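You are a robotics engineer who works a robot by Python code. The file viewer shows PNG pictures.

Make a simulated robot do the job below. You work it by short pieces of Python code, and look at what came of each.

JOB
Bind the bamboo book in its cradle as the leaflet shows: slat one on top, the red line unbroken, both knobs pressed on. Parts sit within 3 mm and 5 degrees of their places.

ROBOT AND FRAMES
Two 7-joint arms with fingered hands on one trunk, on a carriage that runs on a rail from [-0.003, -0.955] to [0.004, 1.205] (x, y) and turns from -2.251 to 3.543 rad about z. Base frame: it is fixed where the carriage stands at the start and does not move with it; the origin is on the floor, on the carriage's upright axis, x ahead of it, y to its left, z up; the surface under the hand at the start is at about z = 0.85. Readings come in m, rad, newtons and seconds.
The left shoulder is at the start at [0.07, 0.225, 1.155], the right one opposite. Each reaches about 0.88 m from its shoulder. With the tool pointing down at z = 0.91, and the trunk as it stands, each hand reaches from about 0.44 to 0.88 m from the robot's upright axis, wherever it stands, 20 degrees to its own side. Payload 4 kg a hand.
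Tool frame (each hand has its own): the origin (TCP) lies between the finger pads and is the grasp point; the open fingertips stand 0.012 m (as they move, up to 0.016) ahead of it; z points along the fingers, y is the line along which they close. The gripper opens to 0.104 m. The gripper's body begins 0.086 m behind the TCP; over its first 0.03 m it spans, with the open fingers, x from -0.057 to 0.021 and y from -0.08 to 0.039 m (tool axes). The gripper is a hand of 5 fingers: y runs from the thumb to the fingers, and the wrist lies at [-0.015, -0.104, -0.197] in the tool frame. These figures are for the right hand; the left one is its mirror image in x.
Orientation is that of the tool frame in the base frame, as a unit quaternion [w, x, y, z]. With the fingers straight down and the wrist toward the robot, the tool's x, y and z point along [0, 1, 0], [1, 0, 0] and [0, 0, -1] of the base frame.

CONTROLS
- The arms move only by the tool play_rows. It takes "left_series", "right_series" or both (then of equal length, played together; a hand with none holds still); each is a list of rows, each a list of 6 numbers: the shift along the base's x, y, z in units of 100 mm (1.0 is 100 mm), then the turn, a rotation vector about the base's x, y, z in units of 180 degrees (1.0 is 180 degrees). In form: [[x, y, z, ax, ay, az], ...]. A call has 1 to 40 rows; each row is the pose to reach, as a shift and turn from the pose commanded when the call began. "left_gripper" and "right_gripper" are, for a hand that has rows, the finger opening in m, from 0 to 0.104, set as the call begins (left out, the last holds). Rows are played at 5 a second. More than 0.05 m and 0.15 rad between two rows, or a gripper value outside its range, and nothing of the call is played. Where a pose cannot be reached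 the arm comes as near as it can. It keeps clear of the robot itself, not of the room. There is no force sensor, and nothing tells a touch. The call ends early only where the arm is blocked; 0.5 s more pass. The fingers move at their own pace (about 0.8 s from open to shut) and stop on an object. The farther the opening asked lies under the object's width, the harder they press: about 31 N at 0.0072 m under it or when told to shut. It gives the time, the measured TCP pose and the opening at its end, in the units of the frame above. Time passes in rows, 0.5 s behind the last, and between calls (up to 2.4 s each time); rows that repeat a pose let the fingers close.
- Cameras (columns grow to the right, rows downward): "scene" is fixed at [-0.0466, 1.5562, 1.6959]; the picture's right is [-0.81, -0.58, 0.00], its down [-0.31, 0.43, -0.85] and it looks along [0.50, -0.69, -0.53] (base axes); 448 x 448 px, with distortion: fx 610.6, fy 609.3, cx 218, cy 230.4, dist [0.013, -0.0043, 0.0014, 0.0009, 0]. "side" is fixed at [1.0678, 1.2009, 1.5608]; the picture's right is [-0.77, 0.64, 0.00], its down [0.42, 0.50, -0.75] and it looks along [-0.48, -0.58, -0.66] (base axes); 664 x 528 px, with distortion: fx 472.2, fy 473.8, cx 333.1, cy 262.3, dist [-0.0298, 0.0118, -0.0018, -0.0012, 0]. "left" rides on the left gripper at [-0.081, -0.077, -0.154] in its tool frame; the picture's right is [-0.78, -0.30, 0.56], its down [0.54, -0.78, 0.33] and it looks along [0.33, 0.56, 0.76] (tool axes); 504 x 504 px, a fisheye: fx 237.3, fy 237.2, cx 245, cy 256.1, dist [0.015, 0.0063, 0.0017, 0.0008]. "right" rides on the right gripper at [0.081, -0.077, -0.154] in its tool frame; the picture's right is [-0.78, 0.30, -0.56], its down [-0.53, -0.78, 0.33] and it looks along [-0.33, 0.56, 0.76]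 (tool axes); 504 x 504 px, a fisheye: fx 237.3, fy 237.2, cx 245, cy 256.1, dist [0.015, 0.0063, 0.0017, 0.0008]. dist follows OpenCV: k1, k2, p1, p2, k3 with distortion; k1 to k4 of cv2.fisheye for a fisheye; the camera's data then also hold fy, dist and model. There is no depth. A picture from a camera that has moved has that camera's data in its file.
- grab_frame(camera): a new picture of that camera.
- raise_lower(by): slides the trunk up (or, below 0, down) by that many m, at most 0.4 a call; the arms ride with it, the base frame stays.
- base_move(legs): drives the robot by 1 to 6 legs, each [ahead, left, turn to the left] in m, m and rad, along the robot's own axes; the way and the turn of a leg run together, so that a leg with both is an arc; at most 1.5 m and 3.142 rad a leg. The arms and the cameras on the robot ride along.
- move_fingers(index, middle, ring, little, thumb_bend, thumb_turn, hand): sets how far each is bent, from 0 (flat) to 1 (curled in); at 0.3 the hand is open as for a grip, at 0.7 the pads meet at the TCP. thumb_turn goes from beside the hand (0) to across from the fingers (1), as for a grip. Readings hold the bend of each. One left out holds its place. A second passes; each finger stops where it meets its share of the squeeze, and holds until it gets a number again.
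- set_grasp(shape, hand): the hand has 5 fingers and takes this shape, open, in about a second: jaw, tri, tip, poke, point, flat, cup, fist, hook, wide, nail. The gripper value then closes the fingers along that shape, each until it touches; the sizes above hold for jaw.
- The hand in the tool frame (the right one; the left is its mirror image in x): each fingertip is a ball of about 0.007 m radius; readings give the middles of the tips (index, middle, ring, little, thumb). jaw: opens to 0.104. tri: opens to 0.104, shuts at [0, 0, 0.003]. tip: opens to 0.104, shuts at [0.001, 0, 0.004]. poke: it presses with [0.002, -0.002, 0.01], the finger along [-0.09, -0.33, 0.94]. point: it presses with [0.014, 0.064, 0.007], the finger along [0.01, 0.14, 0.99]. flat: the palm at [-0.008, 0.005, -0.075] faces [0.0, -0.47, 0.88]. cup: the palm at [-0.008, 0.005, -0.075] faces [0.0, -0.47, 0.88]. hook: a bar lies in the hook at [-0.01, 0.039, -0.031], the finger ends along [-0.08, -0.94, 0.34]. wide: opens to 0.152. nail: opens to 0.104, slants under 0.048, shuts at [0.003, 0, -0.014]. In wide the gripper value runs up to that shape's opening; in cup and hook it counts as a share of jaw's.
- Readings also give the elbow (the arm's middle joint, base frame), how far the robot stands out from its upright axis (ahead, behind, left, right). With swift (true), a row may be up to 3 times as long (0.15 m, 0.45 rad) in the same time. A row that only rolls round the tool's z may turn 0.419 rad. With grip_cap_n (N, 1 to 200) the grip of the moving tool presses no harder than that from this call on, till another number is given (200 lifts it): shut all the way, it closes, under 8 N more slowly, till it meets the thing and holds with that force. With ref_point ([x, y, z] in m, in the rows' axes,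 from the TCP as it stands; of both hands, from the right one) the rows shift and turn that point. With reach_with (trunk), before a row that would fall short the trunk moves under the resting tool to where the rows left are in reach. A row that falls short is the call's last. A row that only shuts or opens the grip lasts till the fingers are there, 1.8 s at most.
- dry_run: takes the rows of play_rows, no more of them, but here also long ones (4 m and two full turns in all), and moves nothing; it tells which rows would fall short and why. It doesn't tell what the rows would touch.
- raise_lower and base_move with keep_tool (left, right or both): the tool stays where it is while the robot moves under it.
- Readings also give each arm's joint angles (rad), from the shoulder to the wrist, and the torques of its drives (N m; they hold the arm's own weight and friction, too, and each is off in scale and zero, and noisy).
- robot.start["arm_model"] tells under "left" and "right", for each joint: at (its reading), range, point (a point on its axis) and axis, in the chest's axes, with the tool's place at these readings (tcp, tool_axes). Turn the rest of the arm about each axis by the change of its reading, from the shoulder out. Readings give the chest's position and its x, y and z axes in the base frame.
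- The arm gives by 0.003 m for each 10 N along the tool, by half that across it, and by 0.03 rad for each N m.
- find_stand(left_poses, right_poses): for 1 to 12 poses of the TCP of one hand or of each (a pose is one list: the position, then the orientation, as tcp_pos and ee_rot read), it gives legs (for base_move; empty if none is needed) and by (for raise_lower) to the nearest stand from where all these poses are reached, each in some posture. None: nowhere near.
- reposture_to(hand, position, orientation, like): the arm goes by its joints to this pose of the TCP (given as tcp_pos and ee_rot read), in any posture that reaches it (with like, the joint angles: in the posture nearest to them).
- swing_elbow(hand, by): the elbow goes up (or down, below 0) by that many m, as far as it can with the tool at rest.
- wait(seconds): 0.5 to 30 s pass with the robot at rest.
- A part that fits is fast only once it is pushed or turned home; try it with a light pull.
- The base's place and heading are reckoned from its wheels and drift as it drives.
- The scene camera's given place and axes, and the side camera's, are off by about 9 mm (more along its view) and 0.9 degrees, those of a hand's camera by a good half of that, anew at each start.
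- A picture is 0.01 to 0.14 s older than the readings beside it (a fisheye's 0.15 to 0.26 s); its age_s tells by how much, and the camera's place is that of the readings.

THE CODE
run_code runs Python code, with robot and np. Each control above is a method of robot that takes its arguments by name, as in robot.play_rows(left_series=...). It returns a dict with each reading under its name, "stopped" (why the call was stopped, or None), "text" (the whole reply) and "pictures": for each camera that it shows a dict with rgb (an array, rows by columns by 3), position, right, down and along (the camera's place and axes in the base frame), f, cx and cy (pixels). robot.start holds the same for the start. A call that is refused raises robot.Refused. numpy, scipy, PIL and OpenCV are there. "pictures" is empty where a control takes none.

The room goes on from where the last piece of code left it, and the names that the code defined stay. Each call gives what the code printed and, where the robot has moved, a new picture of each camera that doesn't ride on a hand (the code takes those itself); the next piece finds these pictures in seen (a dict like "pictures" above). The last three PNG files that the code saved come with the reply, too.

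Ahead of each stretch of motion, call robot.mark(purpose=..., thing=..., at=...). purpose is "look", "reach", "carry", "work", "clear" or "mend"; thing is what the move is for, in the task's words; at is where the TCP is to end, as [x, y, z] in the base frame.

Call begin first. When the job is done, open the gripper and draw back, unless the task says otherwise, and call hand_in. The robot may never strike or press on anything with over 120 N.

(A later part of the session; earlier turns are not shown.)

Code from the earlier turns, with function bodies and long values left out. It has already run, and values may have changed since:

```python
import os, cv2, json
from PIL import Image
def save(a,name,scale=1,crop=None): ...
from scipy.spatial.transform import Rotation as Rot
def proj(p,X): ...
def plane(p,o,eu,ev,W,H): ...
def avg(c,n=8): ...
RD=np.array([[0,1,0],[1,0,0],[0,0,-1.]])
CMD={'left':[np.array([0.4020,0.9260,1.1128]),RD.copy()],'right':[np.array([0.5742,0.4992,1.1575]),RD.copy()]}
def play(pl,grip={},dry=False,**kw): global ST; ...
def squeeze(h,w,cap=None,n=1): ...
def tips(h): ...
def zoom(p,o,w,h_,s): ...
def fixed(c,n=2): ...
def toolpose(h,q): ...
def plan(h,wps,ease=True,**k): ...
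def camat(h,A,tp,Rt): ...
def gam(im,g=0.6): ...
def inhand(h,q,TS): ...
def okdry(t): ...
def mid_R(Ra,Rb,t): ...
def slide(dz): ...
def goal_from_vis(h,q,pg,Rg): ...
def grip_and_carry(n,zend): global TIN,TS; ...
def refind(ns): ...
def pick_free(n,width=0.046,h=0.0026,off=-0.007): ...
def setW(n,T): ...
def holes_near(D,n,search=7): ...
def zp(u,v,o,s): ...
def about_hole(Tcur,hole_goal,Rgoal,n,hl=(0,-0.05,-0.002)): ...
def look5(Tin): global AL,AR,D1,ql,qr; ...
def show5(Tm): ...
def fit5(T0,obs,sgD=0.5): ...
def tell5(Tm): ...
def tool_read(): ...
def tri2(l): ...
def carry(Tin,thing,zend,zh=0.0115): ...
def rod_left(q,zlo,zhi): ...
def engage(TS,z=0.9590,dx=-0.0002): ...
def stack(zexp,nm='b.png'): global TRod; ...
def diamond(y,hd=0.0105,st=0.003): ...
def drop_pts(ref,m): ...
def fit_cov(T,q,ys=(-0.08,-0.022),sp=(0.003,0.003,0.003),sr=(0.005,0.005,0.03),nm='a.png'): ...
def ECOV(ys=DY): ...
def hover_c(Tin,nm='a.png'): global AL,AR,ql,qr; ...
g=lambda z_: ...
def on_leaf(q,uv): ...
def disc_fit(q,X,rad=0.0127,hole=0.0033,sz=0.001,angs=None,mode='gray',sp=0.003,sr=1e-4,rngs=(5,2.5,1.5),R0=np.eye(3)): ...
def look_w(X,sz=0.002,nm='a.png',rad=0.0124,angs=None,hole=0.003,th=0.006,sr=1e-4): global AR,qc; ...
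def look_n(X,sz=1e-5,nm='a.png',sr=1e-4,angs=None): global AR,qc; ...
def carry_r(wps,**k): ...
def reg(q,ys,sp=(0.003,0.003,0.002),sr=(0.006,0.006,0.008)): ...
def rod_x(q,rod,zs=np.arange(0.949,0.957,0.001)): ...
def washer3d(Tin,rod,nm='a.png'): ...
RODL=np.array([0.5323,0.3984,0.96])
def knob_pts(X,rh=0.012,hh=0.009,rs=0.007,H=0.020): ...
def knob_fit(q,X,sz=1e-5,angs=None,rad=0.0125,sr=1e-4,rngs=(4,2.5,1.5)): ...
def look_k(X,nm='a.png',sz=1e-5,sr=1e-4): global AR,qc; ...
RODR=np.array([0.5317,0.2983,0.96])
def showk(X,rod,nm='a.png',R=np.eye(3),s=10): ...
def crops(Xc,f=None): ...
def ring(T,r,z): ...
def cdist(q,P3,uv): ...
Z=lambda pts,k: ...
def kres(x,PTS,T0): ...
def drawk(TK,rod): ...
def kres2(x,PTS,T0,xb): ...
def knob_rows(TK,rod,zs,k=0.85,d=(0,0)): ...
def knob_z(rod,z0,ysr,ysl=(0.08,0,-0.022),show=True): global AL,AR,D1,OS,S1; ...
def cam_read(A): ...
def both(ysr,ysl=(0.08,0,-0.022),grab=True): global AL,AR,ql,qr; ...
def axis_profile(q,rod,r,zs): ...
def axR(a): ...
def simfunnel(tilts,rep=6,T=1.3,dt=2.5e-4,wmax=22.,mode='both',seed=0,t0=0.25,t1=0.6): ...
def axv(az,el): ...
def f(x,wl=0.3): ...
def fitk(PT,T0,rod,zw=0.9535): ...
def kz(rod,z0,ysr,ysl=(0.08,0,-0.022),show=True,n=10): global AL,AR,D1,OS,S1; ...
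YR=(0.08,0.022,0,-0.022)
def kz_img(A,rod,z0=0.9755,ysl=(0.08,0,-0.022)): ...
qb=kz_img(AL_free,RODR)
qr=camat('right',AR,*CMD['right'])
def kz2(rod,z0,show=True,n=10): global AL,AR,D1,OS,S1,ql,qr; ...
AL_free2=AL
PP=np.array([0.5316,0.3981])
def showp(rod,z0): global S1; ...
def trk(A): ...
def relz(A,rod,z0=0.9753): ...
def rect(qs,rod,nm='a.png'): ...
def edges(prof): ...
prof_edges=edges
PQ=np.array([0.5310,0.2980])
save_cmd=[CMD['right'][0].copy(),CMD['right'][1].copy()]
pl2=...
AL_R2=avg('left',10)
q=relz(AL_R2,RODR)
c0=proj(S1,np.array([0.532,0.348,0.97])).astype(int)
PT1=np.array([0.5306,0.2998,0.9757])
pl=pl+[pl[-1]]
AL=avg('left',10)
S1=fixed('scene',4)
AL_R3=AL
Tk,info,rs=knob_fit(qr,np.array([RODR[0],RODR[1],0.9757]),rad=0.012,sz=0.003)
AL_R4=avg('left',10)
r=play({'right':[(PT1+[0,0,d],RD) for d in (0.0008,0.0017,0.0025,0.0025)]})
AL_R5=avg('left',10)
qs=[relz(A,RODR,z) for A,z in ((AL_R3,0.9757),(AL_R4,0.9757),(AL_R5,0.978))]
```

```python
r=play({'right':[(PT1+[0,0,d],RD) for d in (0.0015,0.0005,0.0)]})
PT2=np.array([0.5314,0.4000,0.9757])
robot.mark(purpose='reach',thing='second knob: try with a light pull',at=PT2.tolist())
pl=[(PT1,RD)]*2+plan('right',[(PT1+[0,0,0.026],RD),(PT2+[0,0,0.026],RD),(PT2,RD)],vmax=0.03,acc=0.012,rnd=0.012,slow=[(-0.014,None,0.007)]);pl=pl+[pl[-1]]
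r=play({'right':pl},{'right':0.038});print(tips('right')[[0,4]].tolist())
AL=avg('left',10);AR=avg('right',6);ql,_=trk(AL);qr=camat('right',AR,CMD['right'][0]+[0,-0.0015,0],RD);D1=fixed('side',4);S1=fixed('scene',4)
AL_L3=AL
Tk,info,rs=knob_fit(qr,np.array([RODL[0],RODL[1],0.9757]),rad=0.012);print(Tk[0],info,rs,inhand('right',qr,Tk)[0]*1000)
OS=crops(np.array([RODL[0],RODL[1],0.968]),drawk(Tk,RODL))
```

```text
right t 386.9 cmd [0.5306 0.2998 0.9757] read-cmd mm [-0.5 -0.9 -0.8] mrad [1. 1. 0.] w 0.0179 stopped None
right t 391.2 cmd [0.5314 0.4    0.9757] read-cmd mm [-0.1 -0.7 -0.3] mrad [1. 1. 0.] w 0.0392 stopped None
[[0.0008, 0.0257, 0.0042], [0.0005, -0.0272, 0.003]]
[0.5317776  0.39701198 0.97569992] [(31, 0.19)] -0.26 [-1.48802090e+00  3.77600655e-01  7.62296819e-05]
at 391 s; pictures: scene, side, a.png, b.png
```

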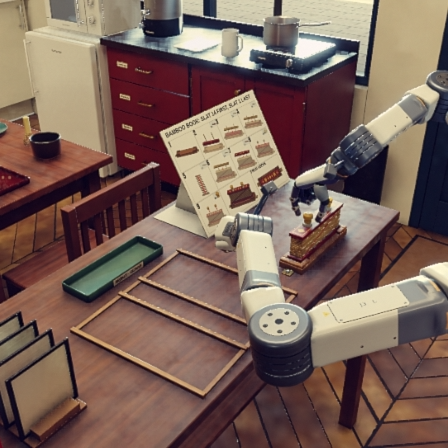

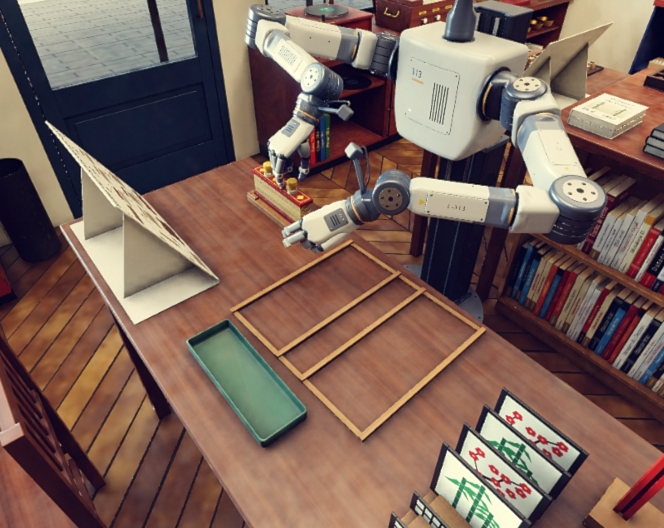

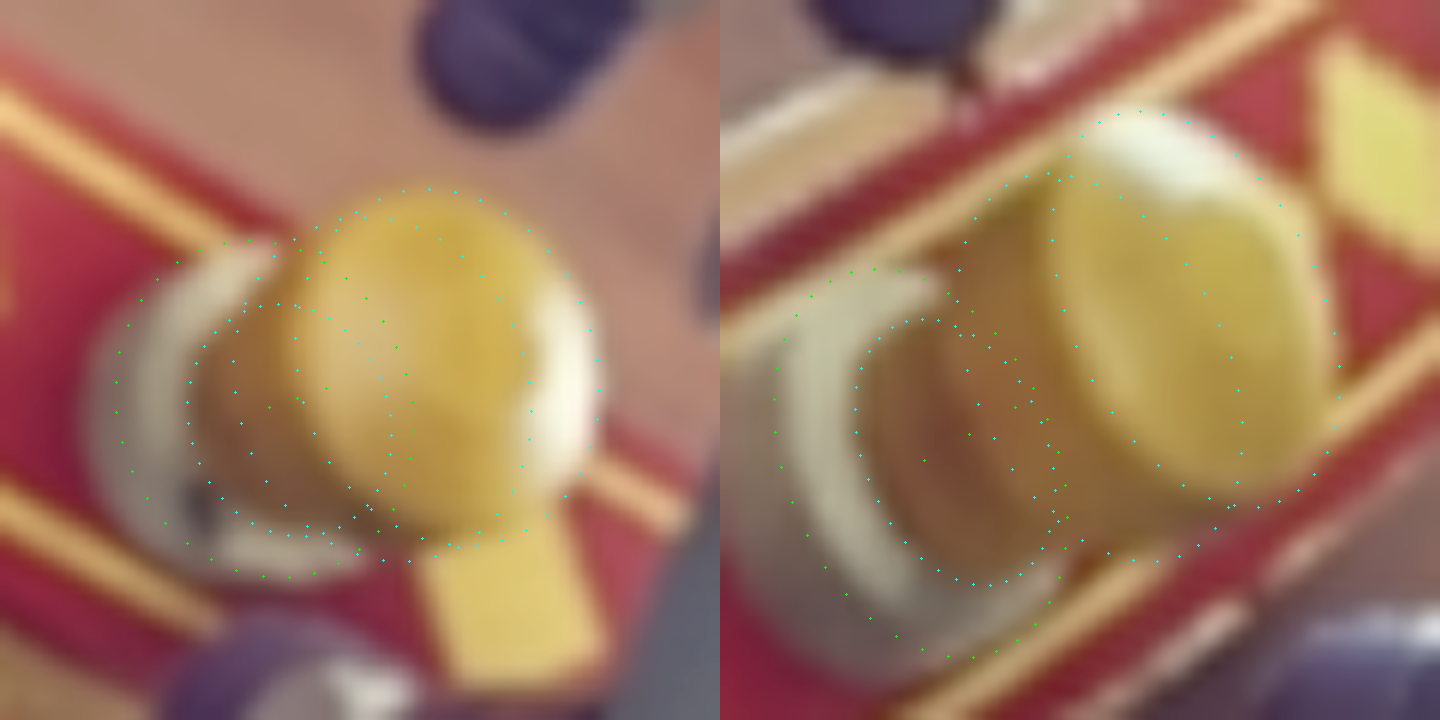

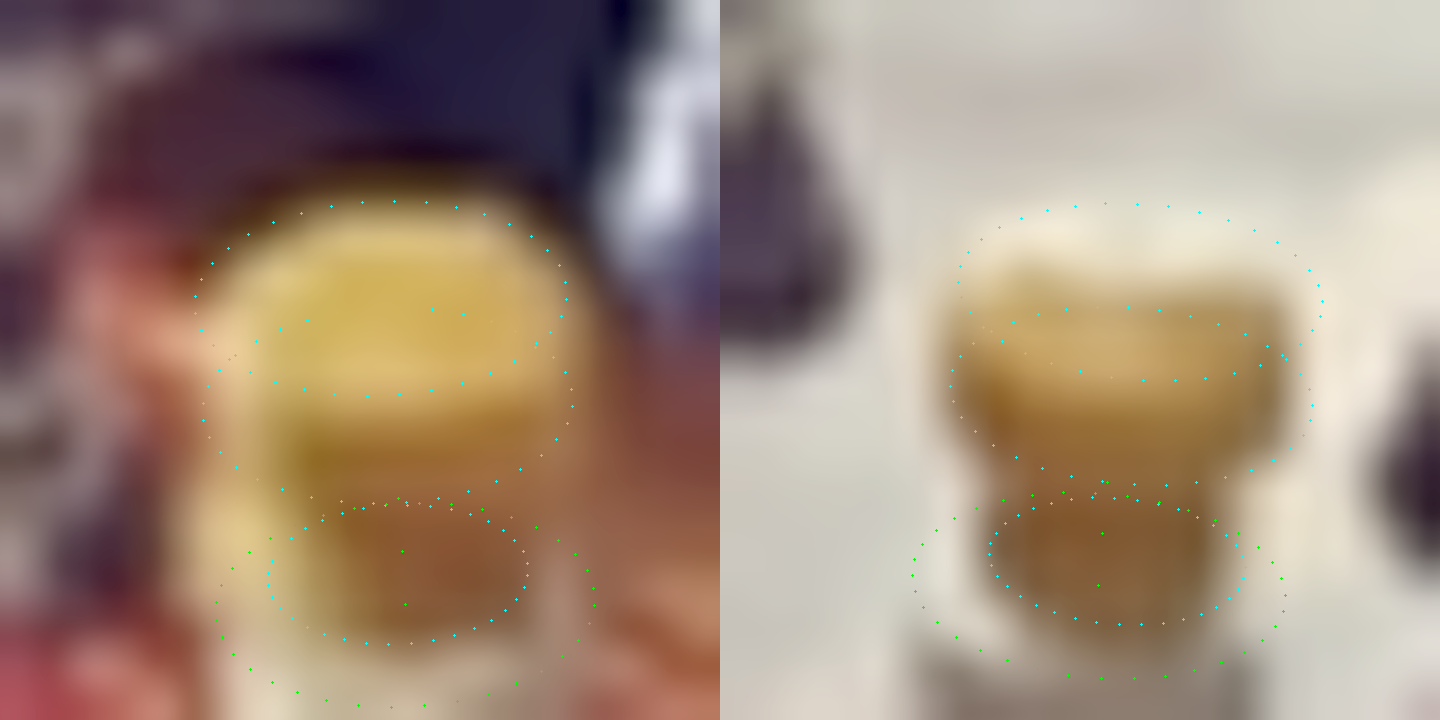

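```python
PT2=PT2+[-0.0002,-0.0007,0]
robot.mark(purpose='work',thing='second knob: try with a light pull',at=(PT2+[0,0,0.003]).tolist())
r=play({'right':[(PT2,RD)]*5},{'right':0.0},grip_cap_n=8);print(tips('right')[[0,4]].tolist())
AL_L4=avg('left',10)
r=play({'right':[(PT2+[0,0,d],RD) for d in (0.001,0.002,0.003,0.003)]});print(tips('right')[[0,4]].tolist())
AL_L5=avg('left',10)
qs=[relz(A,RODL,z) for A,z in ((AL_L3,0.9757),(AL_L4,0.9757),(AL_L5,0.9775))];prof_edges(rect(qs,RODL))
```

```text
right t 393.4 cmd [0.5312 0.3993 0.9757] read-cmd mm [2.1 1.1 0. ] mrad [1. 1. 0.] w 0.0193 stopped None
[[-0.0005, 0.0159, 0.004], [-0.0005, -0.0181, 0.0022]]
right t 394.3 cmd [0.5312 0.3993 0.9787] read-cmd mm [-1.1 -1.2 -1.7] mrad [1. 1. 0.] w 0.019 stopped None
[[0.0008, 0.0162, 0.0042], [0.0001, -0.0175, 0.0025]]
(144, 192, 0.064) [0.53229 0.39839 0.97671] [(22, 0.11)]
(144, 192, 0.063) [0.53221 0.39839 0.97666] [(23, 0.07)]
(145, 192, 0.071) [0.53196 0.3984  0.97734] [(23, 0.09)]
rim 974.07 stem foot 955.92 washer foot 943.16 | rim-washer 30.90 foot-washer 12.75
rim 974.03 stem foot 955.90 washer foot 943.30 | rim-washer 30.73 foot-washer 12.60
rim 974.72 stem foot 956.53 washer foot 944.06 | rim-washer 30.66 foot-washer 12.48
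at 394 s; pictures: scene, side, a.png
```

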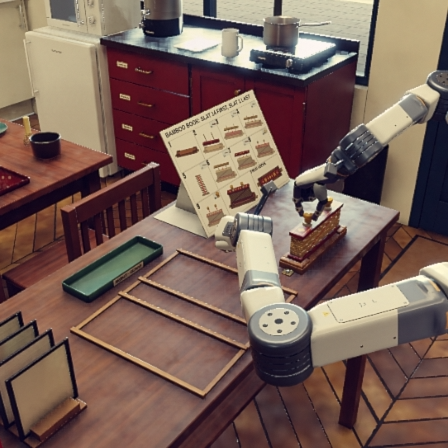

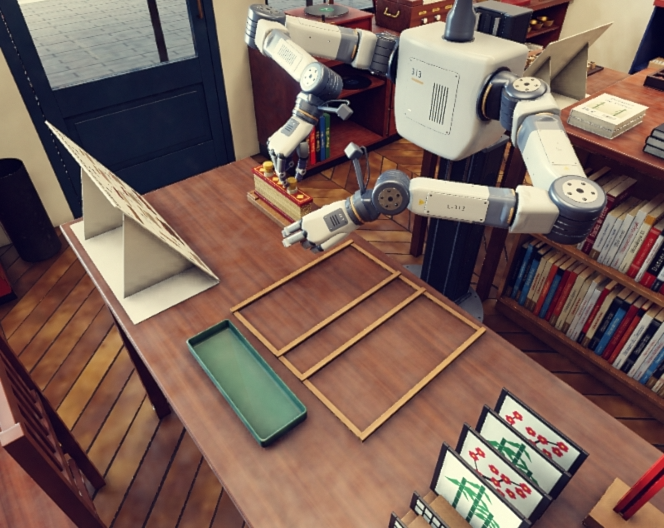

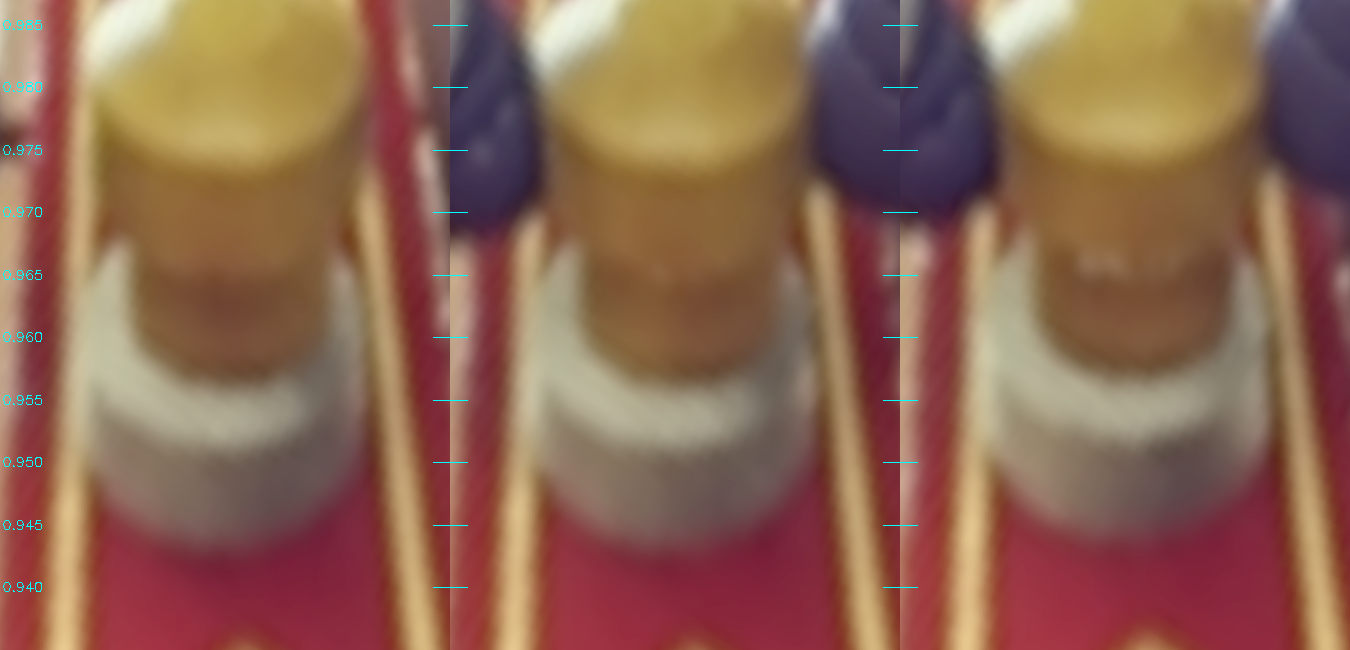

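```python
qs=[relz(A,RODL,0.976) for A in (AL_free2,AL_R2,AL_R3,AL_R5,AL_L3)];prof_edges(rect(qs,RODL))
im=np.array(Image.open('a.png'));save(im,'a.png',0.65)
# scene camera: lateral place of both knobs and washers
S1=fixed('scene',8);D1=fixed('side',8)
c0=proj(S1,np.array([0.532,0.348,0.93])).astype(int);a=gam(zoom(S1,(c0[0]-40,c0[1]-40),80,80,9),0.7)
c0=proj(D1,np.array([0.532,0.348,0.93])).astype(int);b=gam(zoom(D1,(c0[0]-40,c0[1]-40),80,80,9),0.7);save(np.hstack([a,b]),'b.png')
```

```text
(144, 192, 0.064) [0.5324  0.3984  0.97561] [(22, 0.13)]
(140, 192, 0.071) [0.53244 0.3984  0.97595] [(22, 0.06)]
(143, 192, 0.063) [0.53247 0.39839 0.97626] [(22, 0.12)]
(144, 192, 0.069) [0.53176 0.3984  0.97606] [(22, 0.1)]
(144, 192, 0.064) [0.53229 0.39839 0.97671] [(22, 0.11)]
rim 972.98 stem foot 954.80 washer foot 942.91 | rim-washer 30.07 foot-washer 11.90
rim 973.29 stem foot 955.06 washer foot 942.60 | rim-washer 30.69 foot-washer 12.46
rim 973.54 stem foot 955.39 washer foot 942.91 | rim-washer 30.63 foot-washer 12.48
rim 973.41 stem foot 955.42 washer foot 942.95 | rim-washer 30.46 foot-washer 12.47
rim 974.07 stem foot 955.92 washer foot 943.16 | rim-washer 30.90 foot-washer 12.75
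at 394 s; pictures: a.png, b.png
```

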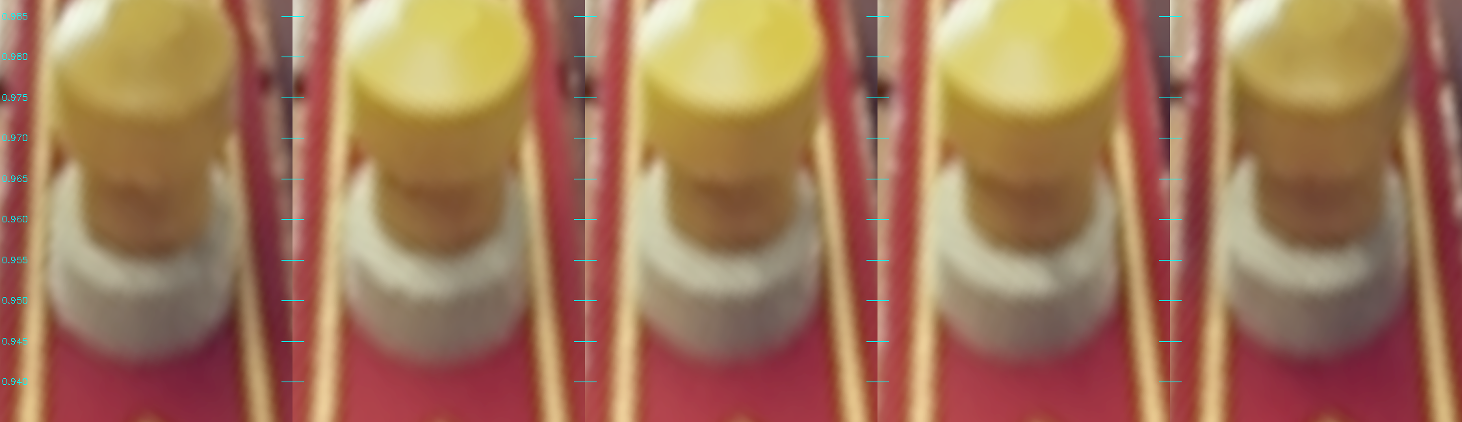

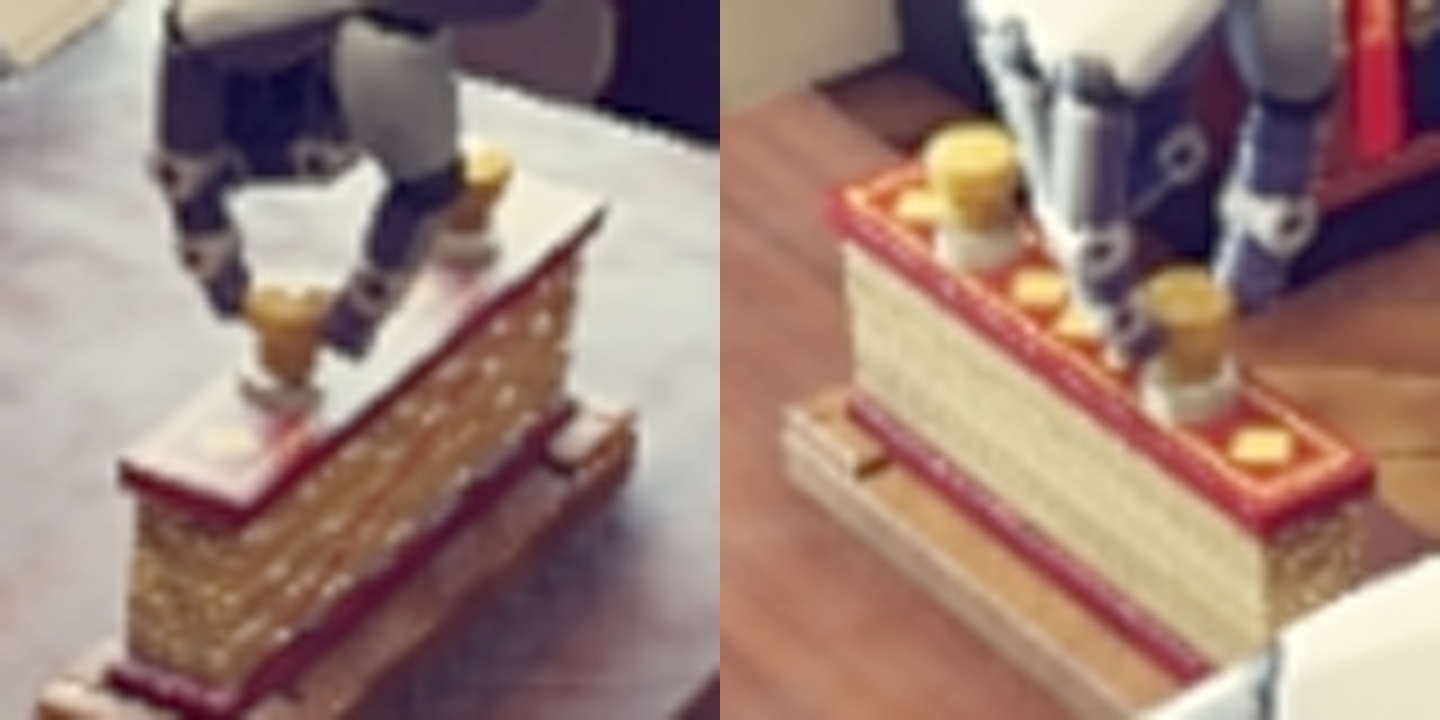

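```python
PE=np.array([0.425,0.205,0.955]);PEL=np.array([0.55,0.62,1.01])
robot.mark(purpose='clear',thing='bamboo book',at=PE.tolist())
r=play({'right':[(PT2+[0,0,d],RD) for d in (0.0018,0.0006,-0.0003)]})
P0=CMD['right'][0].copy()
plr=[(P0,RD)]*3+plan('right',[(P0+[0,0,0.04],RD),(np.array([0.44,0.31,1.01]),RD),(PE,RD)],vmax=0.04,acc=0.012,rnd=0.025);plr=plr+[plr[-1]]
pll=[tuple(CMD['left'])]*3+plan('left',[(PEL,mid_R(CMD['left'][1],RD,0.35))],vmax=0.025,acc=0.01)
t=play({'right':list(plr),'left':list(pll)},dry=True);print(t[:200]);assert okdry(t)
r=play({'right':plr,'left':pll},{'right':0.05})
AR=avg('right',16);qr=camat('right',AR,CMD['right'][0]+[0,-0.0015,0],RD)
save(gam(AR['rgb'],0.8),'a.png',2)
save(gam(plane(qr,[0.519,0.47,0.99],[0,-0.0002,0],[0,0,-0.0002],1250,750),0.7),'b.png')
```

```text
right t 395.2 cmd [0.5312 0.3993 0.9754] read-cmd mm [ 0.4 -2.  -0.4] mrad [3. 0. 0.] w 0.019 stopped None
every row is in reach
left fingertips at the last pose, as now bent (base frame): [[0.583, 0.61, 1.01], [0.583, 0.625, 1.002], [0.543, 0.669, 1.046], [0.542, 0.682, 1.046], [0.516, 0.618, 1.007]]
righ
right t 399.2 cmd [0.425 0.205 0.955] read-cmd mm [ 0.4 -0.4 -0.6] mrad [3. 0. 0.] w 0.05 stopped None
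left t 399.2 cmd [0.55 0.62 1.01] read-cmd mm [-0.5 -0.5  1.1] mrad [-4.  1.  3.] w 0.0518 stopped None
at 399 s; pictures: scene, side, a.png, b.png
```

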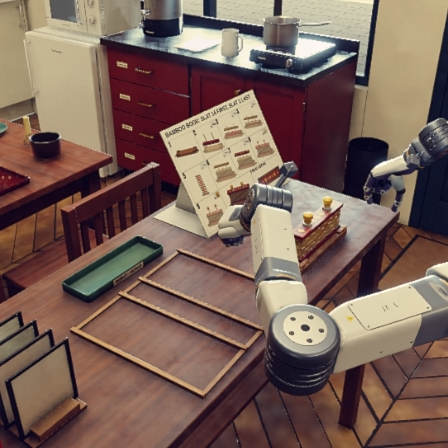

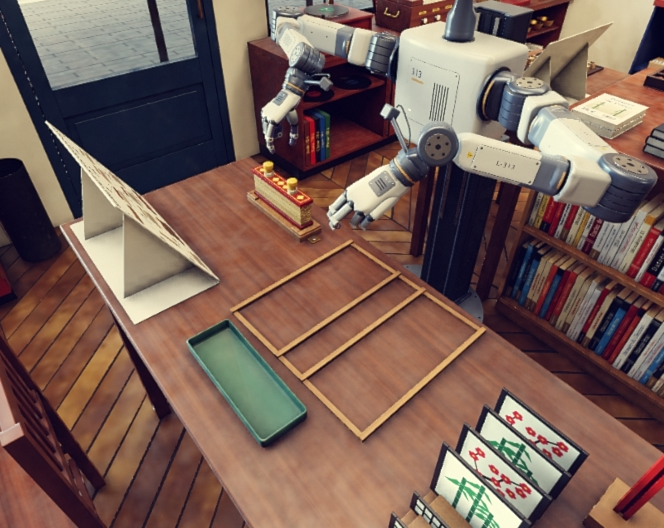

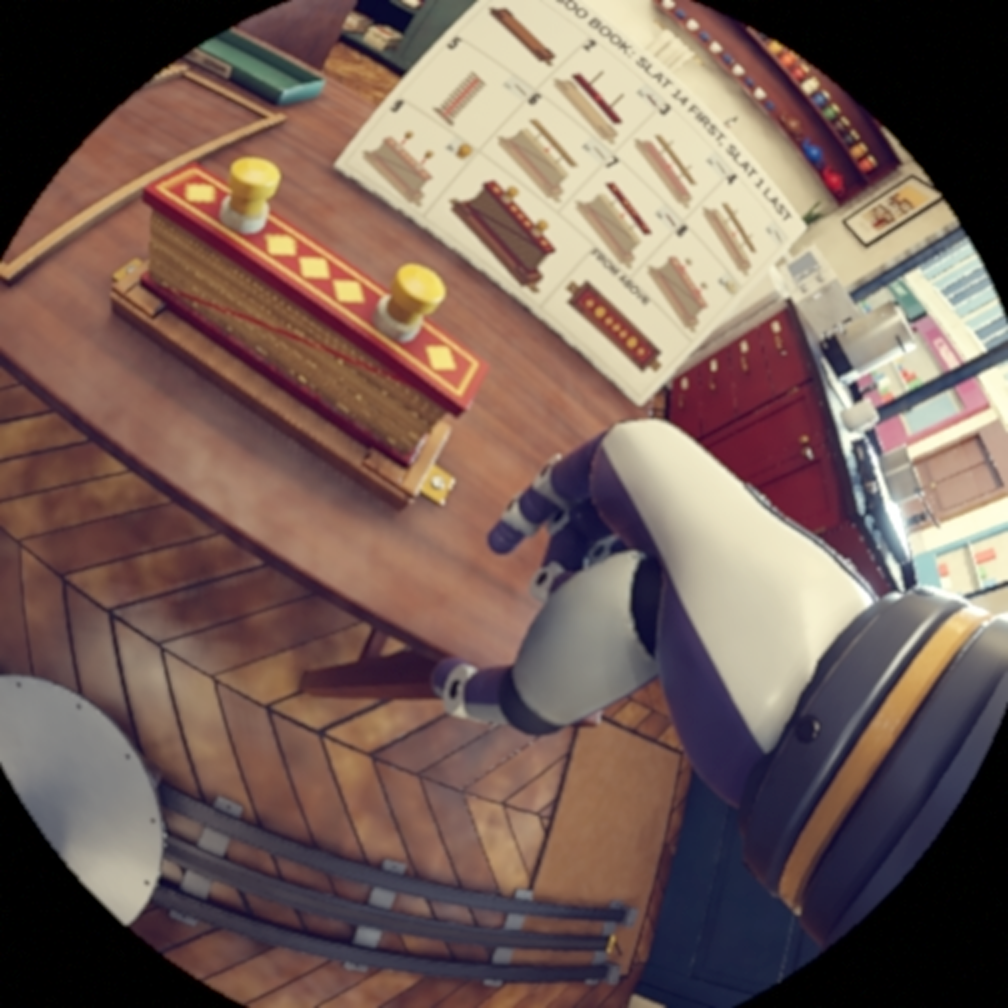

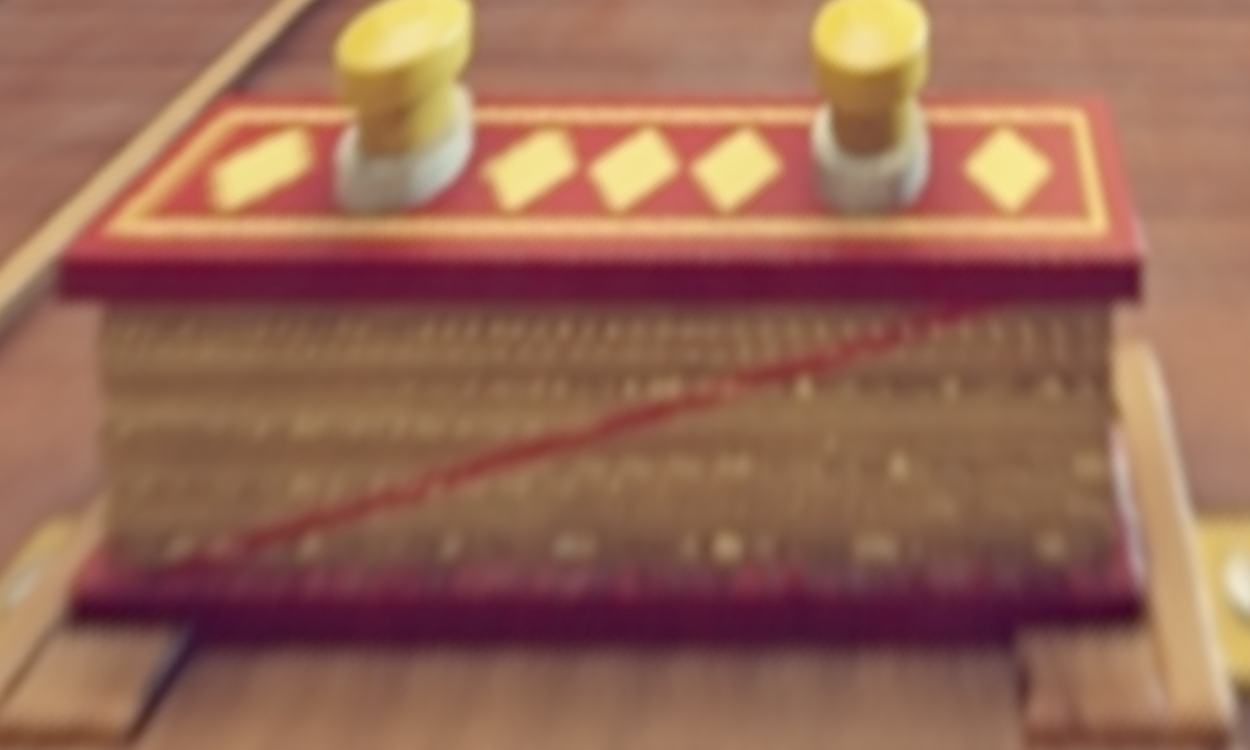

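```python
AL=avg('left',8);D1=fixed('side',8)
qr2,ir=reg(qr,(0.08,0.022,0,-0.022,-0.08));a,b=toolpose('right',qr2);print('cover reg',ir,((a-CMD['right'][0])*1000).round(1),(Rot.from_matrix(b@CMD['right'][1].T).as_rotvec()*1000).round(1))
s0=robot.start['pictures']['side']['rgb']
save(np.hstack([s0,D1['rgb']]),'a.png')
c0=proj(D1,np.array([0.532,0.36,0.91])).astype(int);b_=gam(zoom(D1,(c0[0]-48,c0[1]-48),96,96,8),0.8)
save(np.hstack([b_,cv2.resize(gam(AL['rgb'],0.85),(768,768),interpolation=cv2.INTER_CUBIC)]),'b.png')
```

```text
cover reg [(80, 0.18)] [ 0.7 -0.4 -0.6] [ 2.   3.5 -5.2]
at 399 s; pictures: a.png, b.png
```

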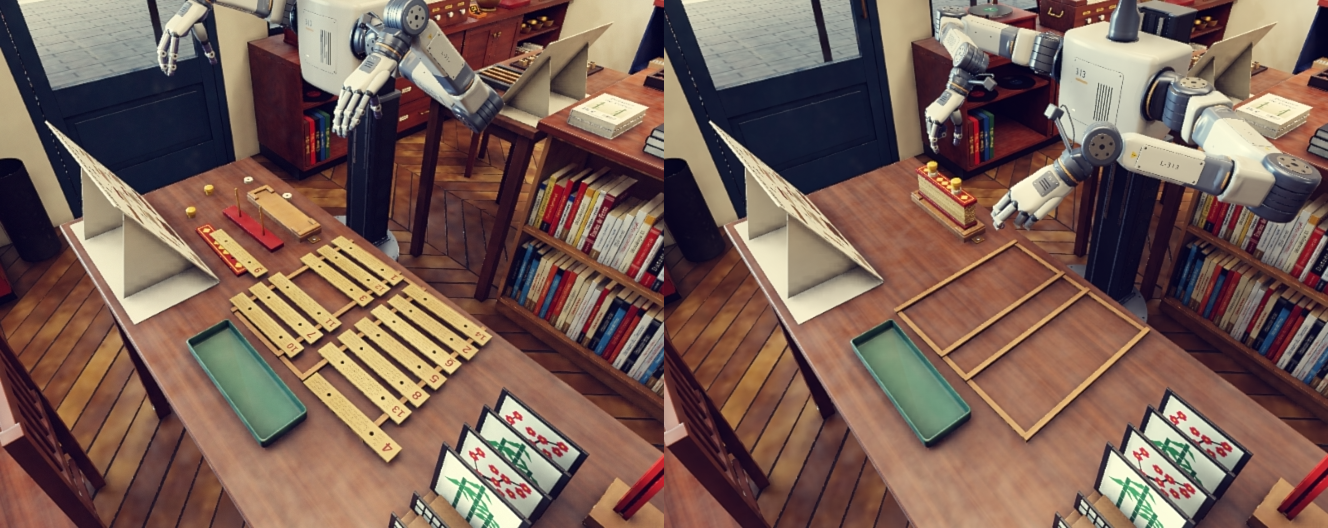

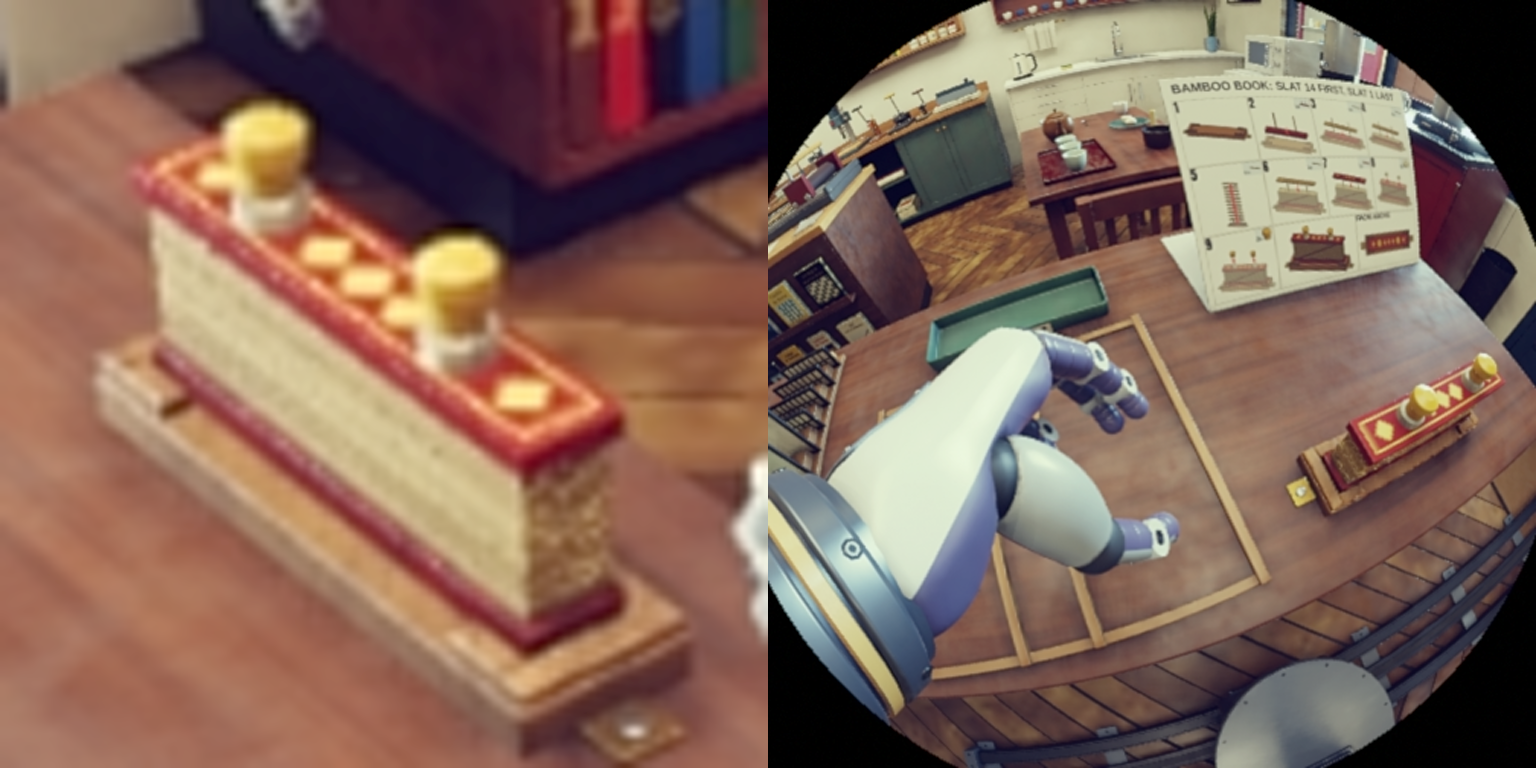

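Request:
hand_in()

```text
Handed in.
```

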